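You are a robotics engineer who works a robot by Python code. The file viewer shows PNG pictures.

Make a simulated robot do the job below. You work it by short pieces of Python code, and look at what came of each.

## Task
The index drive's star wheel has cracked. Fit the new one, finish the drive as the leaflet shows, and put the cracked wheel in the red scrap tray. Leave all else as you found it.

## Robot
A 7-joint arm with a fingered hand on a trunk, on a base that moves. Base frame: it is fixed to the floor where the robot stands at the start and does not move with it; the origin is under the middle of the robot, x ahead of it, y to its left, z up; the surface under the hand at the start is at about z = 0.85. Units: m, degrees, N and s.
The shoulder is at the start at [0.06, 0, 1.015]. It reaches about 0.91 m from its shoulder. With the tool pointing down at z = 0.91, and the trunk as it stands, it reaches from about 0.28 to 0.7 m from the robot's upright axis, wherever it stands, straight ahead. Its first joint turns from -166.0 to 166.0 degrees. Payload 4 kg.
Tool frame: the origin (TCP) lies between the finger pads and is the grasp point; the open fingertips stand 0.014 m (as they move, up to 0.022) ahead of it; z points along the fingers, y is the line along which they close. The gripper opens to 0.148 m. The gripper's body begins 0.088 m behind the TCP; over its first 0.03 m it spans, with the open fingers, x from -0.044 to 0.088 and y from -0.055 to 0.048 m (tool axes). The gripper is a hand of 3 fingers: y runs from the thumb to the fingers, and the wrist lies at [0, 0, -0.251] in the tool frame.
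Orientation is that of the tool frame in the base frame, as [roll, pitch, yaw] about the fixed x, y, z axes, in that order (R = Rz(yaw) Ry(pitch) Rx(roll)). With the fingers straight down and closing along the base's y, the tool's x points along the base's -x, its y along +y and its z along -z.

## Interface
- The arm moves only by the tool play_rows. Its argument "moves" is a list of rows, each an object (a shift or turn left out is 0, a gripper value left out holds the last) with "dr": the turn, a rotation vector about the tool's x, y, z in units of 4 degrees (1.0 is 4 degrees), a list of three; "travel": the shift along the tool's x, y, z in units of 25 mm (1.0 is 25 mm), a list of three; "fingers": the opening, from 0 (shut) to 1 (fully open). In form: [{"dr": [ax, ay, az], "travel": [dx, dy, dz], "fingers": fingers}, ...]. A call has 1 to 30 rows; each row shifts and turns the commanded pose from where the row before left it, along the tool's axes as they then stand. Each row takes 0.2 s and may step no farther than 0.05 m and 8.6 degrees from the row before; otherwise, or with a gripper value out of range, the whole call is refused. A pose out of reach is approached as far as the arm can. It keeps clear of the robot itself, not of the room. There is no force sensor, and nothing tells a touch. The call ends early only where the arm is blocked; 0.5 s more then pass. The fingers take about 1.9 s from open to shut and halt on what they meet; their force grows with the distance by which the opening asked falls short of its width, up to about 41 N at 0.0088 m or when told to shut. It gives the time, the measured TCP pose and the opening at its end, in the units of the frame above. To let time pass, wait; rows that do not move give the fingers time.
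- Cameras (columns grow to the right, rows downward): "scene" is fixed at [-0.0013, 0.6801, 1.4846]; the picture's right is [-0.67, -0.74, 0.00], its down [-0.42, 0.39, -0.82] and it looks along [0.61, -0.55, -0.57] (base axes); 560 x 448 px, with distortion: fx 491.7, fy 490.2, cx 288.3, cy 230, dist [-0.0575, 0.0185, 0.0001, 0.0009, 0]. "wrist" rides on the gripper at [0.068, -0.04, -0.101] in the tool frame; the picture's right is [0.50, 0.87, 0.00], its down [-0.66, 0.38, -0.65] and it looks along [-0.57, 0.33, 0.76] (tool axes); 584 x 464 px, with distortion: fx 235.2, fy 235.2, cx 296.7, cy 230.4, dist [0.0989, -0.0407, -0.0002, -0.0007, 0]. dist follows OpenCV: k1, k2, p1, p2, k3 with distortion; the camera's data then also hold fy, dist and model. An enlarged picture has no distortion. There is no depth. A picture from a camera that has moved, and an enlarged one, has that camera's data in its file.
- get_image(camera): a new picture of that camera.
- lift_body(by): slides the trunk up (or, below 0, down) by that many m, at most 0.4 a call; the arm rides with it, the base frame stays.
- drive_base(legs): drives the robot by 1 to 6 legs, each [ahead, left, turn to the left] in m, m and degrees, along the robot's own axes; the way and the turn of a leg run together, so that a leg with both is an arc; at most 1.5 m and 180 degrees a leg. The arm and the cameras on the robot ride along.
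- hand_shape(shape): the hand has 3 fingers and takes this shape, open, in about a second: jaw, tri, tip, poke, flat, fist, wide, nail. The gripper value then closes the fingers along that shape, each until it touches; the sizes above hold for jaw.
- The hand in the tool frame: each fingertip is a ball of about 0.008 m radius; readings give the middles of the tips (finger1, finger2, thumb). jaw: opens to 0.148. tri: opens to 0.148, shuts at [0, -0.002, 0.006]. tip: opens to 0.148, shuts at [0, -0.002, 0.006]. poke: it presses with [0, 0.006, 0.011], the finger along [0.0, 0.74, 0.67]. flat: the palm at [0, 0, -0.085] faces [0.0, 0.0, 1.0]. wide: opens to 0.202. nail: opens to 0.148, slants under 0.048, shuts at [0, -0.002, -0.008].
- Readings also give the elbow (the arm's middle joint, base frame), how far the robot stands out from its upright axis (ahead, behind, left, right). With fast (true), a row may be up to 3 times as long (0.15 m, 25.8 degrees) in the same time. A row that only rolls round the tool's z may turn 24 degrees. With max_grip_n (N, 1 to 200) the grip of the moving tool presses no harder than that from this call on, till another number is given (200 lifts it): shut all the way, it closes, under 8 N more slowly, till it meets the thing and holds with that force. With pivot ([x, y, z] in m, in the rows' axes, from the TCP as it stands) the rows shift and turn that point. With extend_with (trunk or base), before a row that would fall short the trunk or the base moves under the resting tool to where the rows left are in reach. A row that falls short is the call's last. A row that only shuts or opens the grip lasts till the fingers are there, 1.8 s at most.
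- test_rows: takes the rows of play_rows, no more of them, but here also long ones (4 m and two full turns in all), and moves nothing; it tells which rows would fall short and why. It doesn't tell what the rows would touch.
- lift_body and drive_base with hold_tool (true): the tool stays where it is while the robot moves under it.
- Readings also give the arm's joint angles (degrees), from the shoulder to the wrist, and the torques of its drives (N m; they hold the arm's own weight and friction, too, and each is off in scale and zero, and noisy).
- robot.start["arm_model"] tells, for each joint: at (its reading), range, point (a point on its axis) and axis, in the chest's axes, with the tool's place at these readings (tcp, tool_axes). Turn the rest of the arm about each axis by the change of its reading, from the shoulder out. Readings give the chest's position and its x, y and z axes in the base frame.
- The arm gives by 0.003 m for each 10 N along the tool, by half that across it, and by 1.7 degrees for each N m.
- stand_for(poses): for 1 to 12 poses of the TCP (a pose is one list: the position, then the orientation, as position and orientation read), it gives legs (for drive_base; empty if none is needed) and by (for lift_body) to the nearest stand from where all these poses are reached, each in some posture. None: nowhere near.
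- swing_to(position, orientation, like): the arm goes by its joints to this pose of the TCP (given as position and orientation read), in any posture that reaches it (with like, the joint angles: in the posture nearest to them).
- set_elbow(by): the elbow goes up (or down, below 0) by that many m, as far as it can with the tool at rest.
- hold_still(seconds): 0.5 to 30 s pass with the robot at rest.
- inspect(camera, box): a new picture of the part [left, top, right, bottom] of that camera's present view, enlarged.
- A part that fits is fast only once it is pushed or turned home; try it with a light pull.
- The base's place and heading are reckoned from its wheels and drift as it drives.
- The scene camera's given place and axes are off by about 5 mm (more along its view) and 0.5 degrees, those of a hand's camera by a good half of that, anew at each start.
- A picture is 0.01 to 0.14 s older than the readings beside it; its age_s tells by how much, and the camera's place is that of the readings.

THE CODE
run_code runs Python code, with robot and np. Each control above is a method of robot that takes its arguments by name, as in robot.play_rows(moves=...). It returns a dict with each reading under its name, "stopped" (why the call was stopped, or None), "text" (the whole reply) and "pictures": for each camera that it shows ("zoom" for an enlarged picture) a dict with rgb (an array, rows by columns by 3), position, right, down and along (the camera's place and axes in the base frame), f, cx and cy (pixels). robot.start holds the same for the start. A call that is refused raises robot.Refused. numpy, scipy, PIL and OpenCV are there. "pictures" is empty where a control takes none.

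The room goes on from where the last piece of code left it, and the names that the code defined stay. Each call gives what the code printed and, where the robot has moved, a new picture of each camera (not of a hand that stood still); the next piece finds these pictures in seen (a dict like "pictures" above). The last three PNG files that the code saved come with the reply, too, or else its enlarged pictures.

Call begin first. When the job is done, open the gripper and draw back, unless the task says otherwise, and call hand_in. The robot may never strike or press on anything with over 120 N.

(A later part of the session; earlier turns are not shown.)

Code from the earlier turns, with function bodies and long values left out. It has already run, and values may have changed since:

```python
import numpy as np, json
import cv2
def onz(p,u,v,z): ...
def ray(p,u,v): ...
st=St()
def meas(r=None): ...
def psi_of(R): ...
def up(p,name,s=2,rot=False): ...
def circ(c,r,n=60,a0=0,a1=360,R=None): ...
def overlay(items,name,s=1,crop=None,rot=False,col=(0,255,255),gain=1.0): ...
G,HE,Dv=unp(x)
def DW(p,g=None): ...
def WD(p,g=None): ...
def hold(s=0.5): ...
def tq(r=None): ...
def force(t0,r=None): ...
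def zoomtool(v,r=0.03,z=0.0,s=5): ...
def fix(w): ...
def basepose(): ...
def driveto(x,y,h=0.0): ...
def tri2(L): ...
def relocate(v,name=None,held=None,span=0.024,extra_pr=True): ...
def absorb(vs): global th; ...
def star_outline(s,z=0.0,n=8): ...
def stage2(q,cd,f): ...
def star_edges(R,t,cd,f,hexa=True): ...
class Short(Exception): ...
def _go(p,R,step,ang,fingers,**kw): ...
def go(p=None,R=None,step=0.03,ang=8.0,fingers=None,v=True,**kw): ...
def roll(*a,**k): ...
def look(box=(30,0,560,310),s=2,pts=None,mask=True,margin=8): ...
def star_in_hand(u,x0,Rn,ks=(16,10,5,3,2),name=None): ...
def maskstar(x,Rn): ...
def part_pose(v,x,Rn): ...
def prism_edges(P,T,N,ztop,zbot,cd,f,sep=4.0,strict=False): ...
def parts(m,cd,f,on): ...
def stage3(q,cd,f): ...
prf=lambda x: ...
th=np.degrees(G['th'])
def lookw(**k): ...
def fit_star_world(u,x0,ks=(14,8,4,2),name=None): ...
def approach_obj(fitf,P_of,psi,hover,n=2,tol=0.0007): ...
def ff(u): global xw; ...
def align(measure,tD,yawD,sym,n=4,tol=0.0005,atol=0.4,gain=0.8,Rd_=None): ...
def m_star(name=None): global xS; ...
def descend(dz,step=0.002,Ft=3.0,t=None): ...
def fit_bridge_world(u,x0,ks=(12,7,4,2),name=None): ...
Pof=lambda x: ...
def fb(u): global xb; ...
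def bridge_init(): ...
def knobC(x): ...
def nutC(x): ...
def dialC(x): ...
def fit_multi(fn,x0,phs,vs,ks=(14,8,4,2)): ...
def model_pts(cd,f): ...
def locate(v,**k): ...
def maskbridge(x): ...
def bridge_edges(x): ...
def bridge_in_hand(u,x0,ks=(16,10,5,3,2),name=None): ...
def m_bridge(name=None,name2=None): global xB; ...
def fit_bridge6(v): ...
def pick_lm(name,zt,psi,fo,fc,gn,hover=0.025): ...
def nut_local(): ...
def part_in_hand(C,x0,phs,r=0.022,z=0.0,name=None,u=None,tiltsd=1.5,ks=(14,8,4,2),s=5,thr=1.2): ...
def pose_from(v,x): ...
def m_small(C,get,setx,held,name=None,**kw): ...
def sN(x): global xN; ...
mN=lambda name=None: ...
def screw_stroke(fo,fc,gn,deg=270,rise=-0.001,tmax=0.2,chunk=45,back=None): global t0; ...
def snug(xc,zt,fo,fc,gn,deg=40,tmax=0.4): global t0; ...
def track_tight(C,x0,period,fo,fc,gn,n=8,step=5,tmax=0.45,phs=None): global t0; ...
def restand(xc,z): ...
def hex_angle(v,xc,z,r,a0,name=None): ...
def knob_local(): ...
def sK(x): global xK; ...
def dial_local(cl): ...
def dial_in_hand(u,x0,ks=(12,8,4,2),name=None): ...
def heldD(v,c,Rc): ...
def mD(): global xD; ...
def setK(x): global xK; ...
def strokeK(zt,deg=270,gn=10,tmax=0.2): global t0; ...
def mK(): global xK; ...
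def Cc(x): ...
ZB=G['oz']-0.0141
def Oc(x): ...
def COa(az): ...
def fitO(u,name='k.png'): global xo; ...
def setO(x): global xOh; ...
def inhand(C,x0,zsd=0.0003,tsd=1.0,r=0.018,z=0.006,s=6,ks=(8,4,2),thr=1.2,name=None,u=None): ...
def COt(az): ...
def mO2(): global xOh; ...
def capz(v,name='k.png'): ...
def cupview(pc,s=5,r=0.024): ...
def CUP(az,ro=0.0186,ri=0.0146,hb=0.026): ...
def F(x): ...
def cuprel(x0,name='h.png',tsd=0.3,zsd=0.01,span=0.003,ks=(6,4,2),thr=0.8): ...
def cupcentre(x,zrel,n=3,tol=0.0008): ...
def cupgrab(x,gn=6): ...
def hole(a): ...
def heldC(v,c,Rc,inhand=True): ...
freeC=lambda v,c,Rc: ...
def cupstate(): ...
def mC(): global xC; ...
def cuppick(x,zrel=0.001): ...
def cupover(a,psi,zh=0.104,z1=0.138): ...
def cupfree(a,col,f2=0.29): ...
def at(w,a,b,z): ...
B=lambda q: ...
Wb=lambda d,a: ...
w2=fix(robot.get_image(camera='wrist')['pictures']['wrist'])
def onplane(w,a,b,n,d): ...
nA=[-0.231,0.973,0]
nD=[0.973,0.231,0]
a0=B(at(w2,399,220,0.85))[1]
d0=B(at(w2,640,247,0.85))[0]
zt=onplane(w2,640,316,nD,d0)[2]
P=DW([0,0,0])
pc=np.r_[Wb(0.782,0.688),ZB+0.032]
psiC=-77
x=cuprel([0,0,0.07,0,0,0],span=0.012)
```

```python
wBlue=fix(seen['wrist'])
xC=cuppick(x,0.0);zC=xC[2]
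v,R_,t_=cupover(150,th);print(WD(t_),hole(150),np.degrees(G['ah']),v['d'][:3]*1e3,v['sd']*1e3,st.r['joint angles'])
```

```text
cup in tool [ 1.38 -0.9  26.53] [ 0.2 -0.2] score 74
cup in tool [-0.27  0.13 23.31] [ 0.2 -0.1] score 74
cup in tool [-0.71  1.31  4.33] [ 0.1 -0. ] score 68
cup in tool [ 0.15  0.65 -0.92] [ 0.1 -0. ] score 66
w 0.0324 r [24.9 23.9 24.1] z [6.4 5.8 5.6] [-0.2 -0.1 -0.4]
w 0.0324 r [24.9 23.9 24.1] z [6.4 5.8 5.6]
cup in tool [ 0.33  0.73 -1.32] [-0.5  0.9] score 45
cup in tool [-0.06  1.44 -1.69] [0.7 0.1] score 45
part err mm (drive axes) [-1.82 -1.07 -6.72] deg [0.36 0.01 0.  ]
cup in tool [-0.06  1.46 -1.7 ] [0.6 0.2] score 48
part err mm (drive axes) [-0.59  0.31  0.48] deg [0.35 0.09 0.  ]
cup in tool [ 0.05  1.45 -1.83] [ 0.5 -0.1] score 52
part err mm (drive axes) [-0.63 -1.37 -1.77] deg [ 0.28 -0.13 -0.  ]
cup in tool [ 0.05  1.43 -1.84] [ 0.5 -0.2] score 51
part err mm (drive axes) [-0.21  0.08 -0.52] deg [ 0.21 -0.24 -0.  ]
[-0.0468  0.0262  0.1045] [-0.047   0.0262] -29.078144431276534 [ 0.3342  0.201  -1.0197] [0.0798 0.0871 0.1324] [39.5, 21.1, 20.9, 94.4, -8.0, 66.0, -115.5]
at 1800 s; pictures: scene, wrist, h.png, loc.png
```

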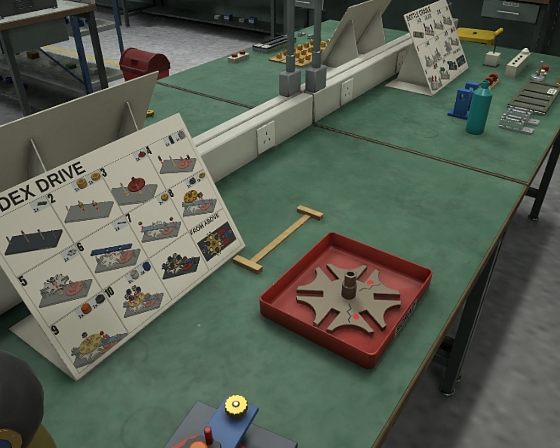

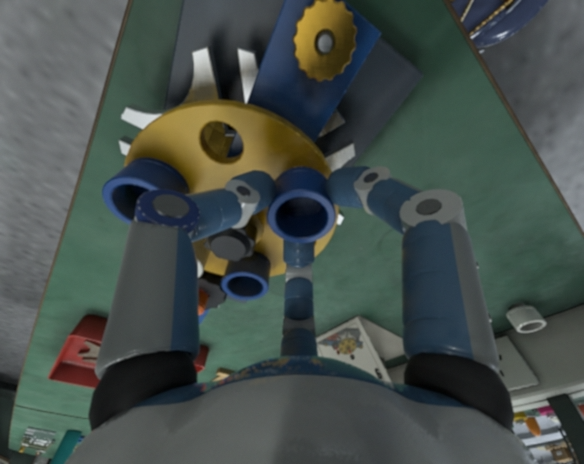

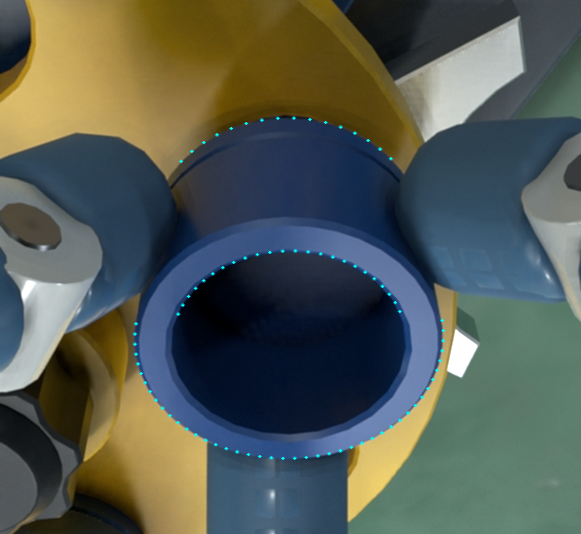

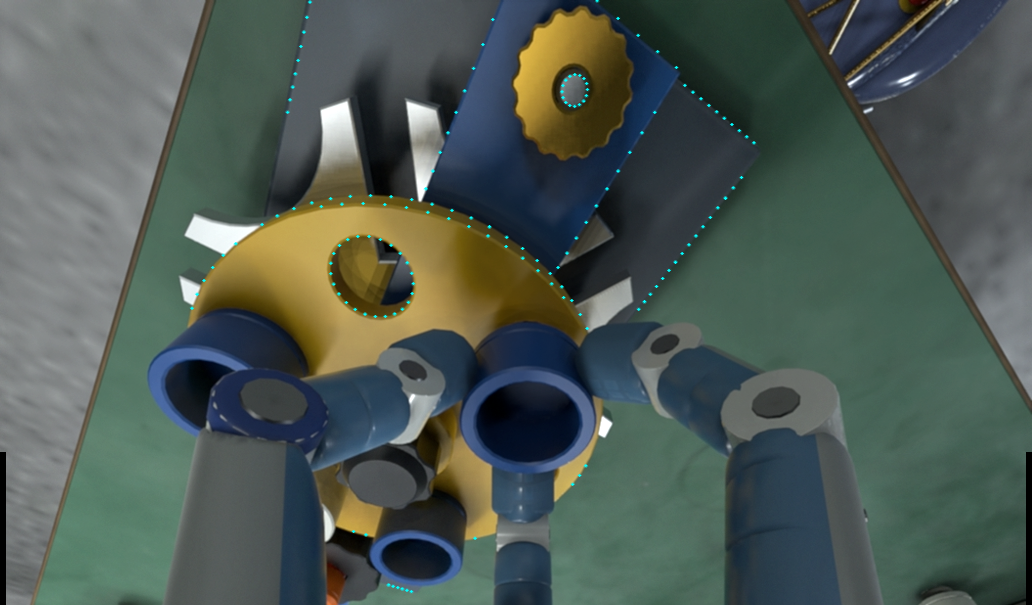

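```python
ok=descend(0.0155,step=0.0015,Ft=2.5);print(ok)
v,R_,t_=cupstate()
if WD(t_)[2]<0.0915: cupfree(150,'blue',0.31)
for nm,(a,b,z) in dict(w1=(339,249,0.882),w2=(281,298,0.882),trunk=(375,258,0.85),base=(283,307,0.852)).items(): print(nm,B(onz(wBlue,a,b,z)))
```

```text
0.9645 [0.268  0.6968 0.9656] [-0.2  0.   0.8] 0.0335
   0.9630 [0.2673 0.6955 0.9633] [-0.2  0.2  0.3] 0.0335
   0.9615 [0.2666 0.6961 0.9623] [ 0.5 -0.  -0.3] 0.0335
   0.9600 [0.268  0.6959 0.9599] [ 0.1 -0.1  0.4] 0.0335
   0.9585 [0.2681 0.6947 0.9597] [ 0.4 -0.3 -0. ] 0.0335
   0.9570 [0.2669 0.6972 0.9574] [0.9 0.1 0.6] 0.0336
   0.9555 [0.2675 0.696  0.956 ] [ 2.3 -1.2 -0.1] 0.0336
   0.9540 [0.2677 0.696  0.9544] [ 1.2 -0.5  0.2] 0.0336
   0.9525 [0.2667 0.696  0.9528] [ 1.2 -0.4 -0.1] 0.0336
   0.9515 [0.2663 0.6962 0.9525] [3.2 0.  1.8] 0.0336
True
cup in tool [ 0.21  1.31 -2.26] [0.2 0.7] score 51
rim [-0.0474  0.027   0.0907] tilt [-0.008  0.002  1.   ] tcp [-0.0472  0.0257  0.0885] [1.3 0.  2.6]
cup in tool [1.5  0.87 4.92] [0.1 0.7] score 61
free rim [-0.0474  0.027   0.0908] tilt [-0.012  0.001  1.   ] hole [-0.047   0.0263] ah -29.262296334101094
w1 [0.871 0.623]
w2 [0.859 0.509]
trunk [0.944 0.608]
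base [0.893 0.446]
at 1812 s; pictures: scene, wrist, loc.png, h.png
```

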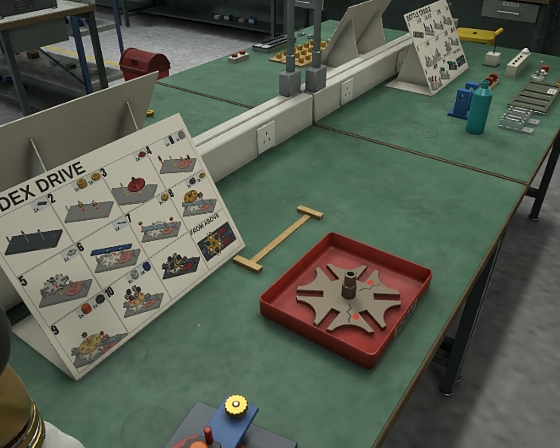

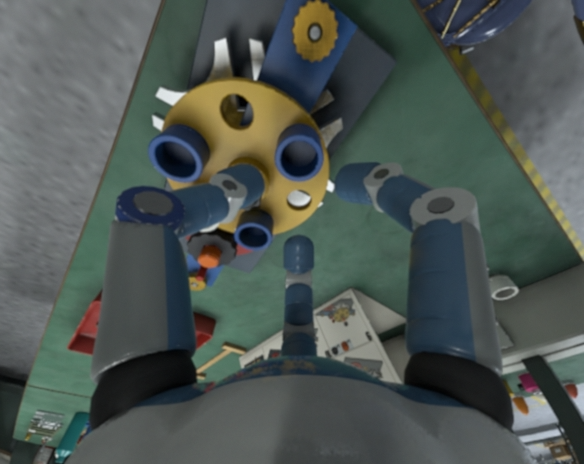

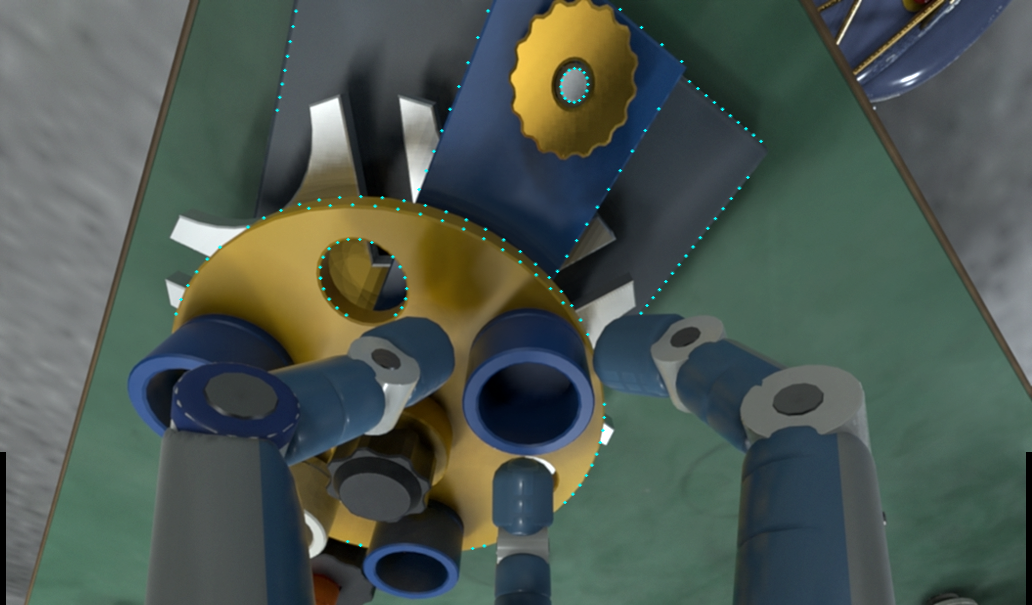

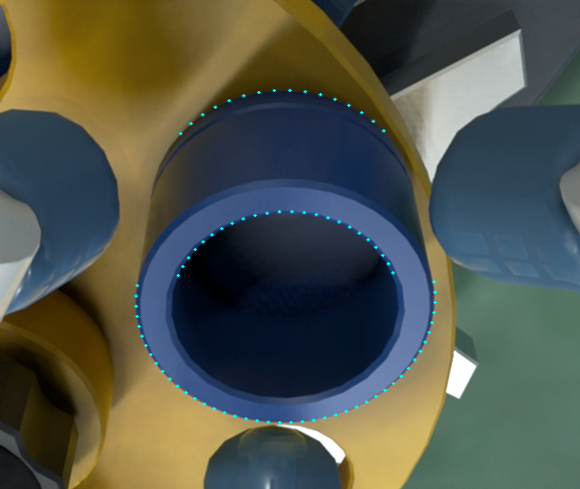

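```python
pc=np.r_[Wb(0.870,0.623),ZB+0.032];psiC=-77
go([*Wb(0.70,0.66),1.03],psiC,fingers=0.36,v=False);go([*Wb(0.82,0.635),1.01],step=0.02,v=False);go([pc[0],pc[1],0.99],step=0.012,v=False);go(pc+[0,0,0.07],step=0.012);hold()
x=cuprel([0,0,0.07,0,0,0],span=0.01);print(st.r['joint angles'],st.r['elbow'],B(st.r['elbow']))
```

```text
t 1818.7 p [0.7048 0.8079 0.9521] psi -76.9 z [ 0.0017  0.0004 -1.    ] err mm [2.2 0.8 0. ] w 0.054 stop None
cup in tool [-2.92  1.84 70.33] [ 0.1 -0. ] score 82
[-7.6, 30.5, 36.5, 87.3, -19.0, 68.4, -42.4] [0.4338, 0.9727, 1.2891] [0.647 0.846]
at 1819 s; pictures: scene, wrist, h.png
```

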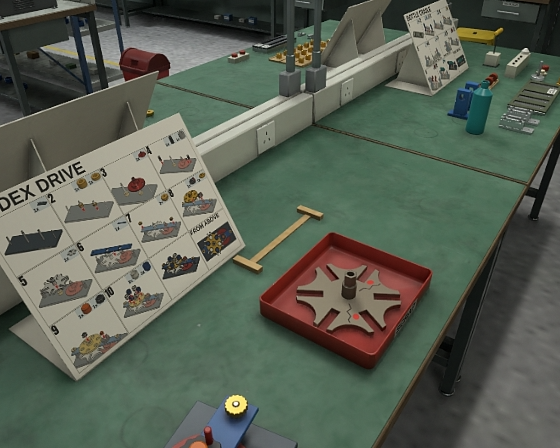

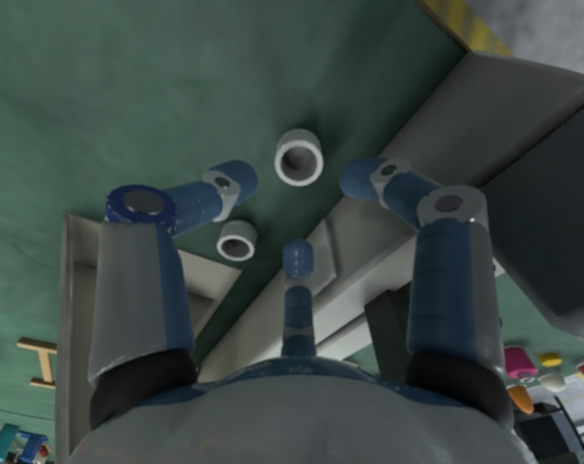

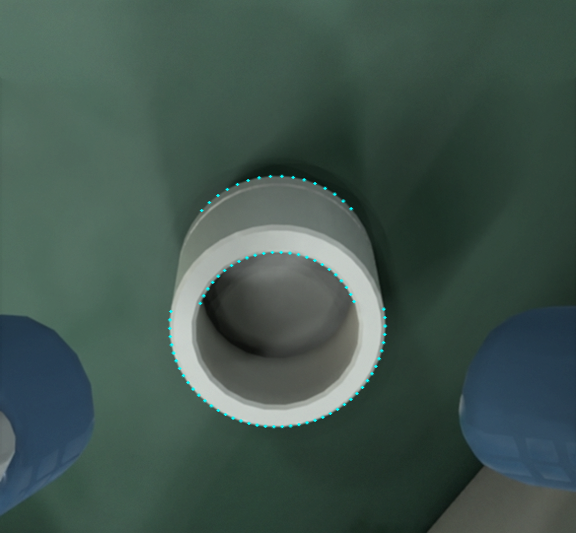

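```python
wW=fix(seen['wrist'])
for nm,(a,b,z) in dict(w2=(236,246,0.882),trunk=(400,130,0.85),trunk2=(240,315,0.85),base=(242,271,0.852),leafFL=(66,213,0.85)).items(): print(nm,B(onz(wW,a,b,z)))
print('cup',B(meas()[0]+meas()[1]@x[:3]))
xC=cuppick(x,0.0015);zC=xC[2]
go([*Wb(0.82,0.635),0.97],step=0.012,v=False)
# outward 210: fingers at 240,0,120 (psi=th-30+120k) or 180,300,60 (psi=th+30+120k)
v,R_,t_=cupover(210,th-90);print(WD(t_),hole(210),np.degrees(G['ah']),v['d'][:3]*1e3,v['sd']*1e3,st.r['joint angles'])
```

```text
w2 [0.86  0.507]
trunk [0.939 0.674]
trunk2 [0.929 0.322]
base [0.889 0.434]
leafFL [0.695 0.434]
cup [0.874 0.62 ]
cup in tool [ 0.37  0.03 23.78] [ 0.1 -0. ] score 82
cup in tool [0.12 0.84 5.11] [0. 0.] score 75
cup in tool [-0.29 -0.2   2.26] [0.1 0. ] score 72
w 0.0343 r [24.8 24.4 24.4] z [5.8 5.9 5.5] [-0.   0.  -0.1]
w 0.0343 r [24.8 24.4 24.4] z [5.8 5.9 5.5]
cup in tool [-0.14  0.01  1.38] [-0.3  0.2] score 51
cup in tool [-0.32  0.07  1.49] [-0.5  0.4] score 45
part err mm (drive axes) [-0.29  0.67  0.47] deg [ 0.38  0.79 -0.  ]
cup in tool [-0.6  0.1  1.6] [-0.3 -0.1] score 45
part err mm (drive axes) [ 0.15 -0.02 -0.16] deg [-0.22 -0.05 -0.  ]
cup in tool [-0.54  0.26  1.64] [-0.1 -0.4] score 43
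part err mm (drive axes) [ 0.46 -0.59 -2.62] deg [-0.43 -0.15 -0.  ]
cup in tool [-0.54  0.27  1.64] [-0.  -0.3] score 43
part err mm (drive axes) [-0.01  0.33 -0.36] deg [-0.39 -0.22 -0.  ]
[-0.0462 -0.028   0.1044] [-0.0462 -0.0276] -29.200298217819046 [ 2.0539 -0.9942  0.4007] [0.0792 0.0718 0.1129] [35.4, 25.2, 9.9, 86.4, -4.6, 69.1, -33.8]
at 1842 s; pictures: scene, wrist, h.png, loc.png
```

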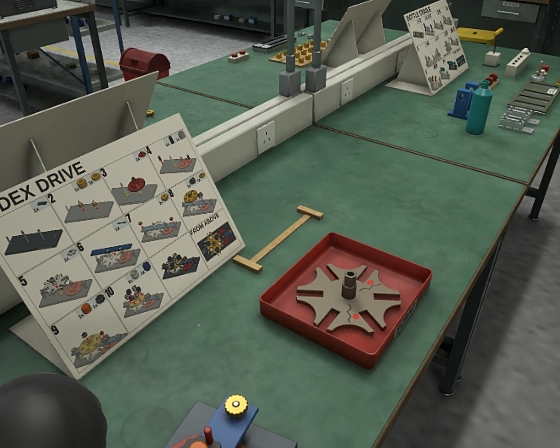

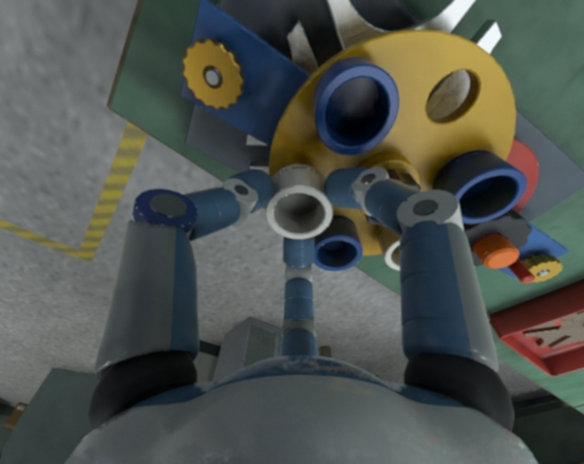

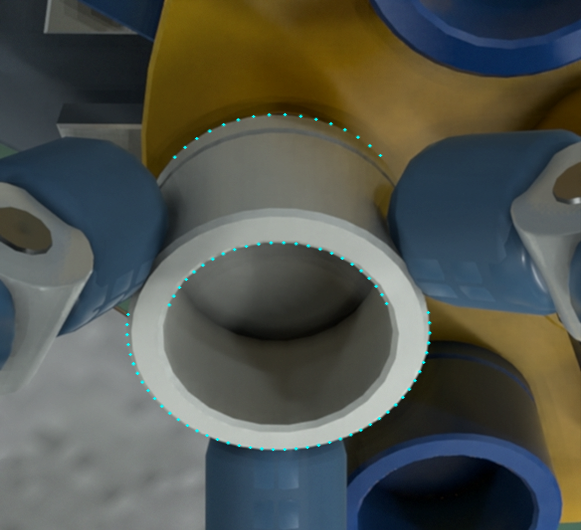

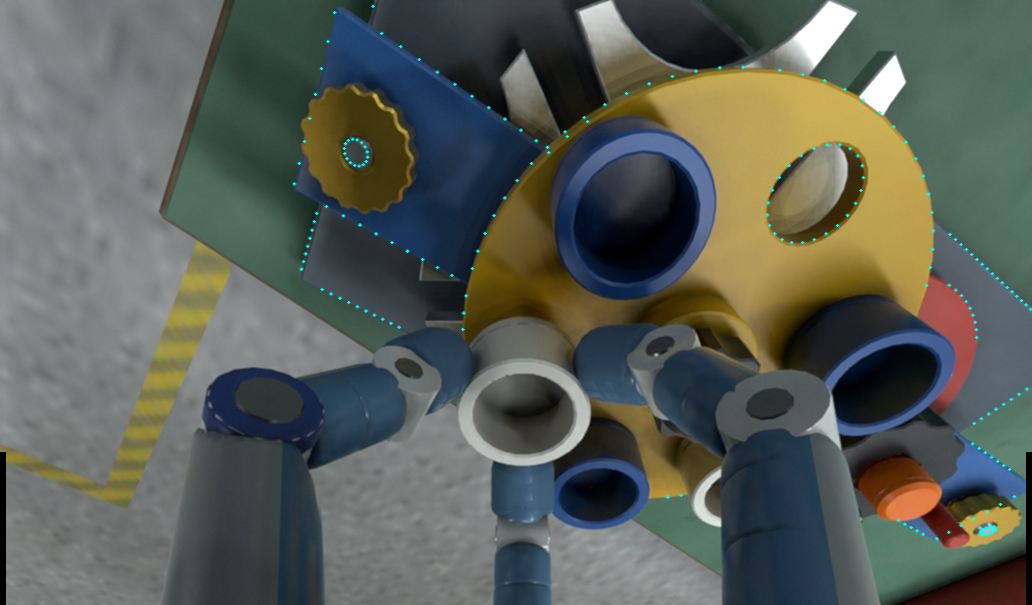

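```python
ok=descend(0.0152,step=0.0015,Ft=2.5);print(ok)
v,R_,t_=cupstate()
if WD(t_)[2]<0.0915: cupfree(210,'white',0.285)
```

```text
0.9678 [0.2191 0.6746 0.968 ] [-0.  -0.6  0. ] 0.0339
   0.9663 [0.2184 0.675  0.9655] [ 0.9 -0.7 -1.1] 0.0339
   0.9648 [0.2183 0.6749 0.9654] [-0.4 -0.6  0.7] 0.0339
   0.9633 [0.2184 0.6749 0.9643] [ 0.  -0.1  0.4] 0.0341
   0.9618 [0.2186 0.6753 0.9629] [ 0.5 -0.8 -0.3] 0.0337
   0.9603 [0.2183 0.676  0.961 ] [ 0.9 -1.3 -0.7] 0.0337
   0.9588 [0.218  0.6756 0.959 ] [ 0.2 -0.6 -0.1] 0.034
   0.9573 [0.2182 0.6765 0.9586] [ 0.  -0.6  0.6] 0.034
   0.9558 [0.2179 0.6764 0.9574] [ 1.2 -0.3 -0.8] 0.034
   0.9551 [0.2179 0.6763 0.9564] [ 0.7 -1.8  0.9] 0.034
True
cup in tool [-0.32  0.21  1.42] [-0.8 -0.2] score 44
rim [-0.047  -0.0272  0.0905] tilt [-0.006 -0.004  1.   ] tcp [-0.0472 -0.0269  0.0919] [ 0.7 -1.5  1.2]
cup in tool [-0.95 -0.64  9.27] [-0.5  0. ] score 63
free rim [-0.0467 -0.0271  0.0909] tilt [-0.005 -0.002  1.   ] hole [-0.0469 -0.0264] ah -30.61143470872781
at 1854 s; pictures: scene, wrist, loc.png, h.png
```

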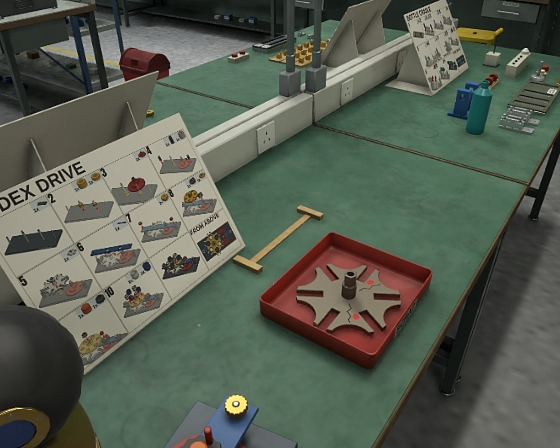

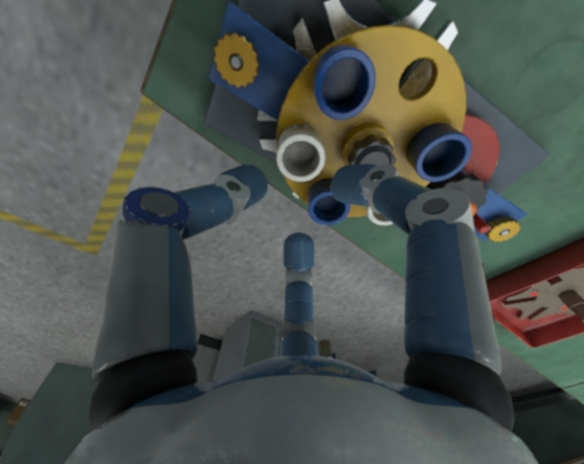

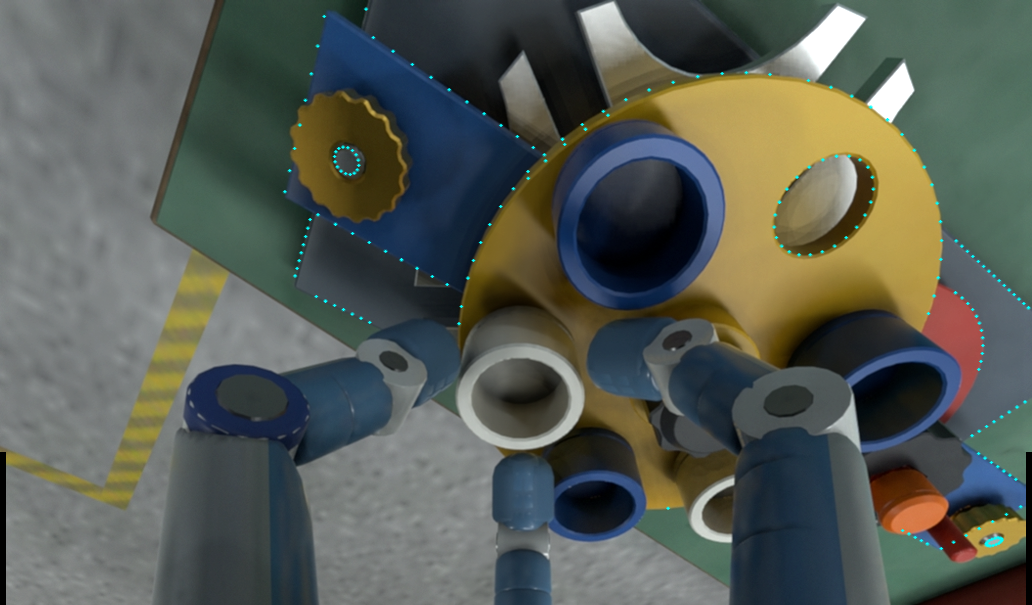

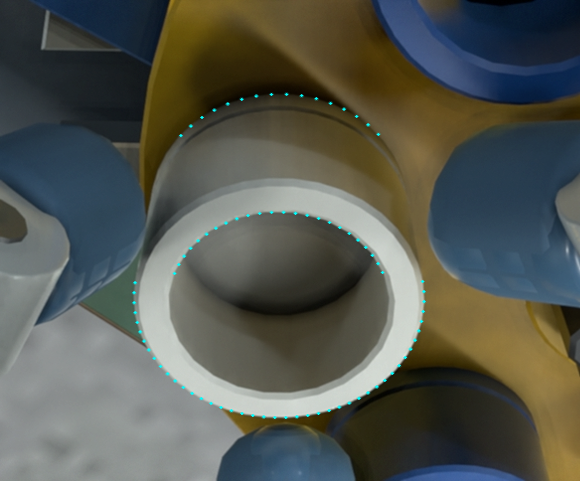

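```python
pc=np.r_[Wb(0.860,0.508),ZB+0.032];psiC=-77
go([*Wb(0.62,0.66),1.03],psiC,fingers=0.36,v=False);go([*Wb(0.82,0.62),0.98],step=0.02,v=False);go([*Wb(0.855,0.56),0.955],step=0.012,v=False);hold()
w=fix(robot.get_image(camera='wrist')['pictures']['wrist']);up(w,'a.png',2);print(st.r['joint angles'],B(st.r['elbow']))
r=robot.get_image(camera='scene')
```

```text
[-7.6, 38.5, 34.2, 72.9, -21.1, 75.0, -48.1] [0.65  0.808]
at 1862 s; pictures: scene, wrist, a.png
```

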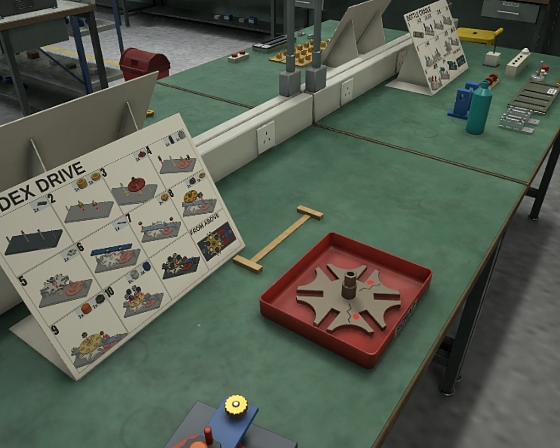

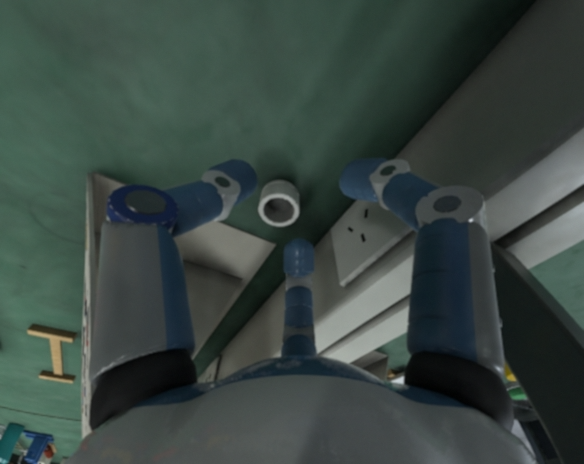

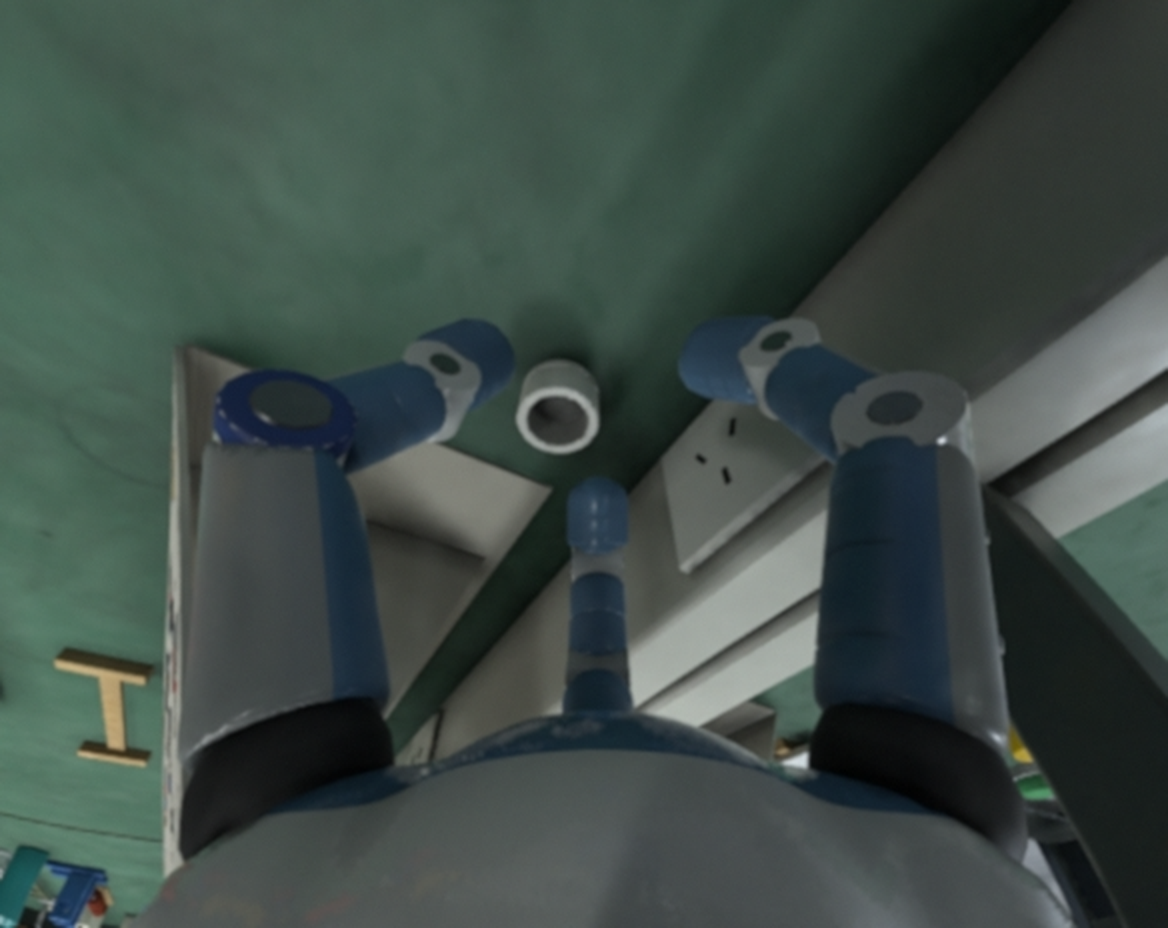

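```python
for nm,(a,b,z) in dict(w2=(557,420,0.882),trunk=(850,247,0.85),base=(552,488,0.852),leafFL=(180,345,0.85)).items(): print(nm,B(at(w,a,b,z)))
sc0=robot.get_image(camera='scene')['pictures']['scene']['rgb'].astype(np.float32).mean(2)
def leafmoved():
    s=robot.get_image(camera='scene')['pictures']['scene']['rgb'].astype(np.float32).mean(2)
    sh,_=cv2.phaseCorrelate(sc0[130:330,20:200].copy(),s[130:330,20:200].copy());return np.round(sh,2)
t=tq()
for al in(0.545,0.53,0.518,0.508):
    go([*Wb(0.859,al),0.95],step=0.006,v=False);print(al,np.round(force(t),1),leafmoved())
hold();x=cuprel([0,0,0.068,0,0,0],span=0.006);print(st.r['joint angles'])
```

```text
w2 [0.862 0.507]
trunk [0.939 0.624]
base [0.89  0.438]
leafFL [0.697 0.437]
0.545 [ 0.3  0.2 -0.6] [ 0. -0.]
0.53 [ 0.2  0.3 -1.2] [-0.  0.]
0.518 [ 1.3  1.2 -2.7] [-0.  0.]
0.508 [ 0.6  0.5 -1.9] [-0.  0.]
cup in tool [-0.7   3.36 68.16] [-0.1  0.1] score 81
[-11.4, 48.6, 32.0, 54.8, -23.6, 82.2, -52.0]
at 1866 s; pictures: scene, wrist, h.png
```

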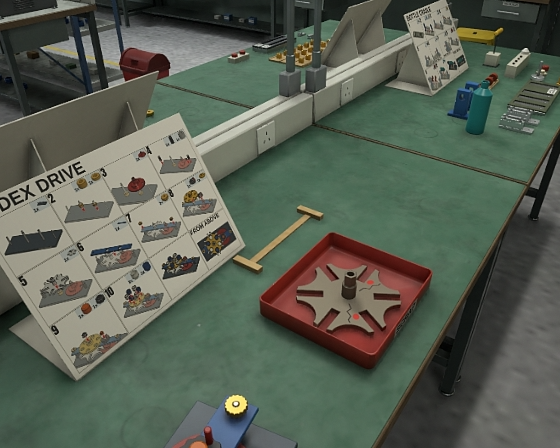

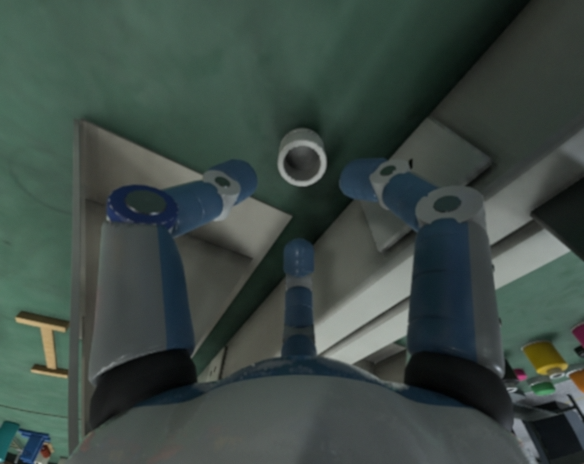

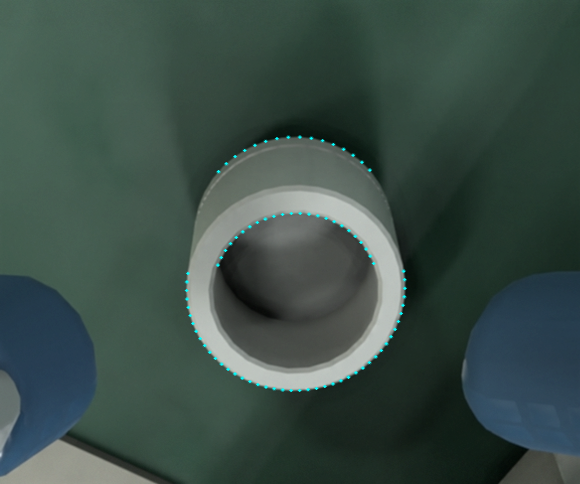

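```python
xC=cuppick(x,0.0015);zC=xC[2];print(leafmoved())
go([*Wb(0.85,0.58),0.945],step=0.01,v=False);go([*Wb(0.80,0.63),1.0],step=0.02,v=False);print(leafmoved())
P=DW([-0.02,0.03,0]);go([*Wb(0.62,0.64),1.025],v=False);go([P[0],P[1],1.025],th-90,v=False);hold()
for i in range(2): v=locate(look(),held=heldC,name='loc.png');print(np.degrees(G['ah']))
```

```text
cup in tool [-0.38 -0.85 22.73] [-0.1  0.2] score 81
cup in tool [-0.22  0.21  6.08] [-0.1  0.2] score 73
cup in tool [-0.6   0.8   1.22] [-0.1  0.2] score 69
cup in tool [0.35 0.08 1.95] [-0.1  0.2] score 71
w 0.0354 r [25.3 24.3 24. ] z [5.1 5.3 6.5] [-0.5 -0.2  0.2]
w 0.0354 r [25.3 24.3 23.9] z [5.1 5.3 5.3]
cup in tool [0.04 0.39 1.48] [-0.4  0.3] score 48
[-0.01 -0.  ]
[-0. -0.]
edges 176/450, med |r| 0.42 px
seen-read [ 1.  -1.1 -0.6] [-0.06 -0.11  0.06] sd [0.17 0.17 0.21] | seen-cmd [-2.7  -1.72 -0.89] [ 0.07  0.04 -0.09]
-31.15036103614175
edges 176/450, med |r| 0.41 px
seen-read [ 1.  -1.1 -0.6] [-0.04 -0.12  0.06] sd [0.17 0.17 0.2 ] | seen-cmd [-2.72 -1.76 -0.9 ] [ 0.09  0.04 -0.08]
-31.16777217175914
at 1886 s; pictures: scene, wrist, h.png, loc.png
```

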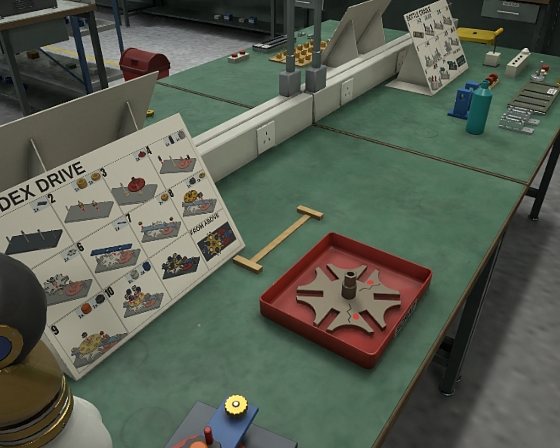

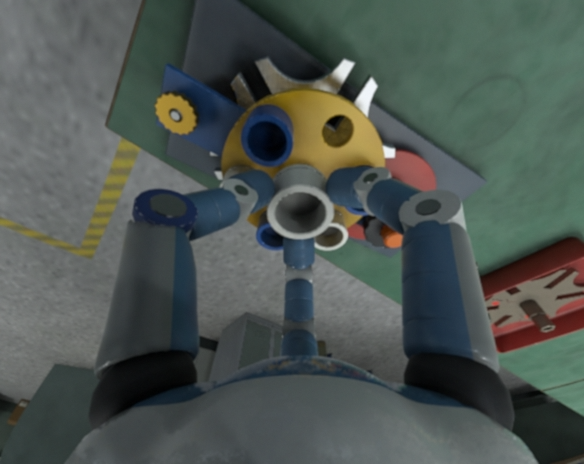

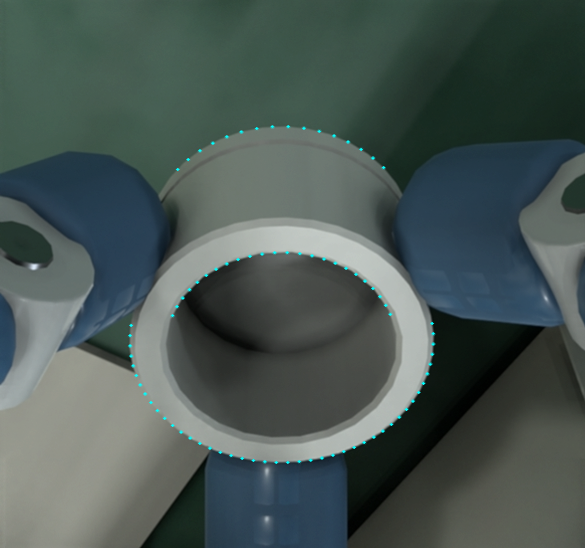

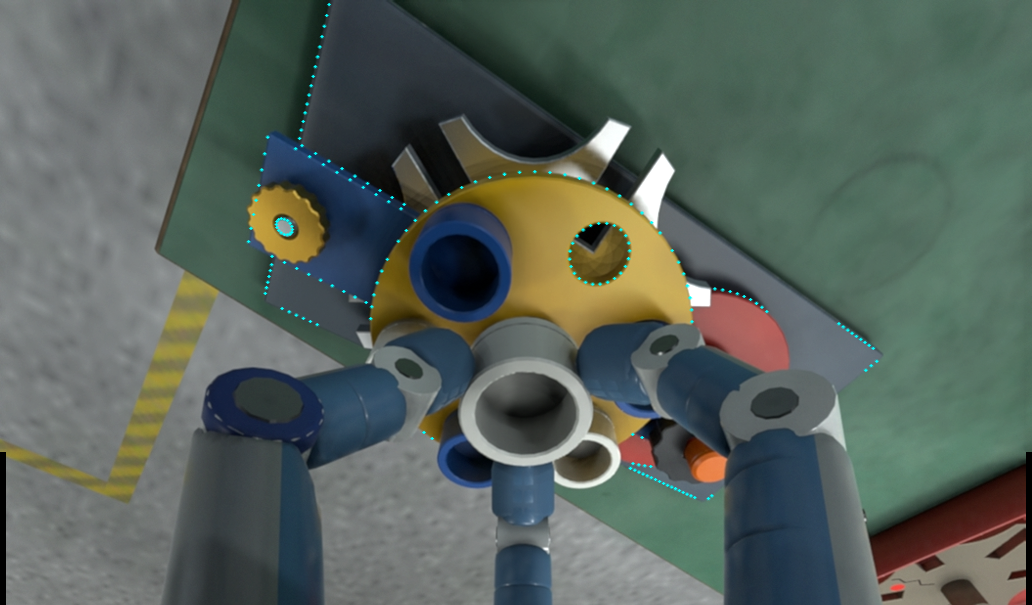

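```python
ah0=np.radians(-30.9);G['ah']=ah0
def mC():
    global xC
    xC=cuprel(np.r_[0,0,zC,0,0,0],tsd=1.5,zsd=0.0007,span=0.002,name='h.png');v=locate(look(),held=heldC,pr=False,name='loc.png');x0=xC.copy();x0[3:5]*=0.7
    print('  ah',round(np.degrees(G['ah']),2),'sd',np.round(v['sd']*1e3,2));G['ah']=ah0
    R_,t_=pose_from(v,x0);return v,R_,t_
v,R_,t_=cupover(90,th-90);print(WD(t_),hole(90),v['d'][:3]*1e3,st.r['joint angles'])
```

```text
cup in tool [0.01 0.67 1.52] [-0.1  1.1] score 49
  ah -31.23 sd [0.17 0.17 0.28]
part err mm (drive axes) [-1.43  1.85 -1.94] deg [ 0.91 -0.15  0.  ]
cup in tool [0.04 0.66 1.47] [-0.1  1.1] score 50
  ah -31.18 sd [0.18 0.17 0.3 ]
part err mm (drive axes) [-1.13  0.52 -0.4 ] deg [-0.02 -0.07 -0.  ]
cup in tool [0.04 0.65 1.47] [-0.1  1.1] score 50
  ah -31.11 sd [0.18 0.18 0.29]
part err mm (drive axes) [0.1  0.09 0.05] deg [-0.04 -0.11 -0.  ]
cup in tool [-0.1   0.54  1.47] [-0.4 -0.3] score 50
  ah -30.9 sd [0.15 0.16 0.3 ]
part err mm (drive axes) [ 0.41  0.24 -2.08] deg [-1.06  0.21  0.  ]
cup in tool [-0.01  0.63  1.36] [ 0.1 -0.4] score 50
  ah -30.9 sd [0.15 0.16 0.3 ]
part err mm (drive axes) [-0.19 -0.67 -0.41] deg [-0.21 -0.8  -0.  ]
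cup in tool [-0.01  0.63  1.35] [ 0.1 -0.4] score 51
  ah -30.9 sd [0.19 0.18 0.38]
part err mm (drive axes) [ 1.62 -0.15  0.23] deg [ 0.19  0.29 -0.  ]
cup in tool [-0.01  0.63  1.35] [ 0.1 -0.4] score 51
  ah -30.9 sd [0.19 0.18 0.39]
part err mm (drive axes) [ 1.43 -0.03  0.5 ] deg [ 0.18  0.18 -0.  ]
cup in tool [-0.09  0.8   1.34] [ 0.2 -0.4] score 50
  ah -30.9 sd [0.2  0.18 0.39]
part err mm (drive axes) [-0.62  0.54  0.11] deg [ 0.19  0.17 -0.  ]
[0.0015 0.0533 0.1039] [0.0008 0.0538] [-0.9911 -0.3443 -0.0788] [26.7, 24.6, 13.2, 87.8, -6.2, 67.7, -21.3]
at 1897 s; pictures: scene, wrist, h.png, loc.png
```

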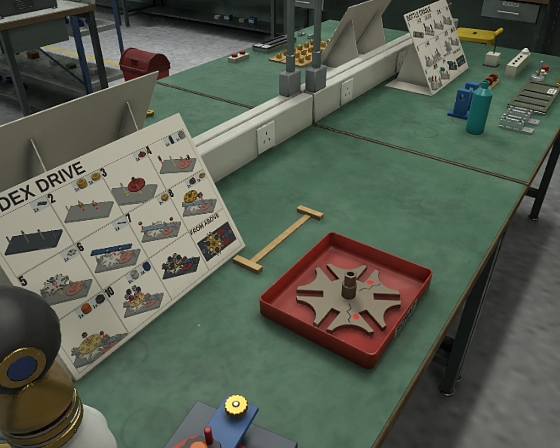

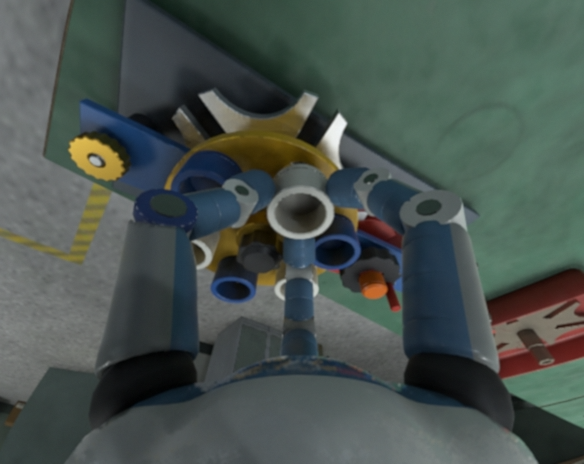

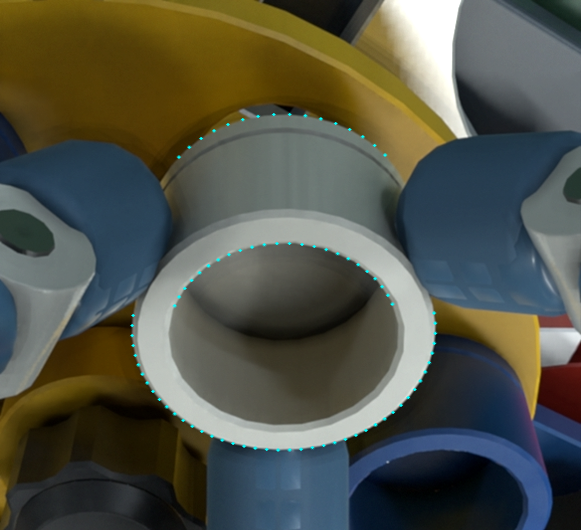

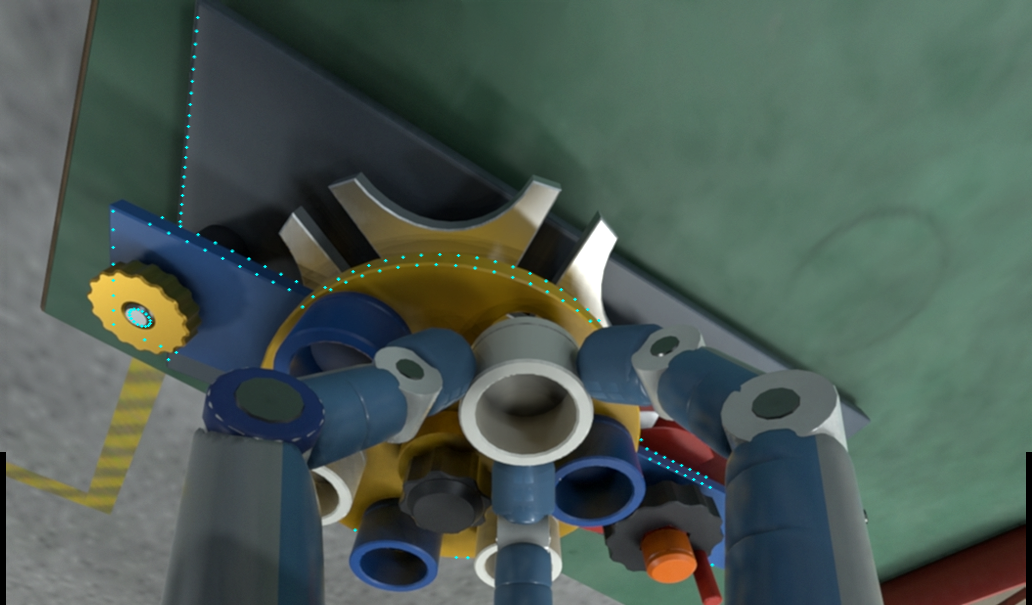

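```python
hold();v,R_,t_=mC();u=zoomtool(v,0.02,-0.035,s=6)
az=psi_of(v['R'])+210
tc=t_-R_[:,2]*(t_[2]-DW([0,0,G['zd']])[2])
Ch=circ(DW([*hole(90),G['zd']]),G['rh'],30,az-70,az+70);Cc=circ(tc,G['rh'],30,az-70,az+70)
overlay([(u,*u['cam'],Ch[0])],'a.png',1.5,gain=1.8);overlay([(u,*u['cam'],Cc[0])],'b.png',1.5,gain=1.8,col=(255,0,0));print(WD(tc),hole(90))
```

```text
cup in tool [-0.24  0.77  1.52] [ 0.3 -0.5] score 52
  ah -30.9 sd [0.19 0.18 0.38]
[0.0016 0.053  0.0661] [0.0008 0.0538]
at 1898 s; pictures: scene, wrist, loc.png, a.png, b.png
```

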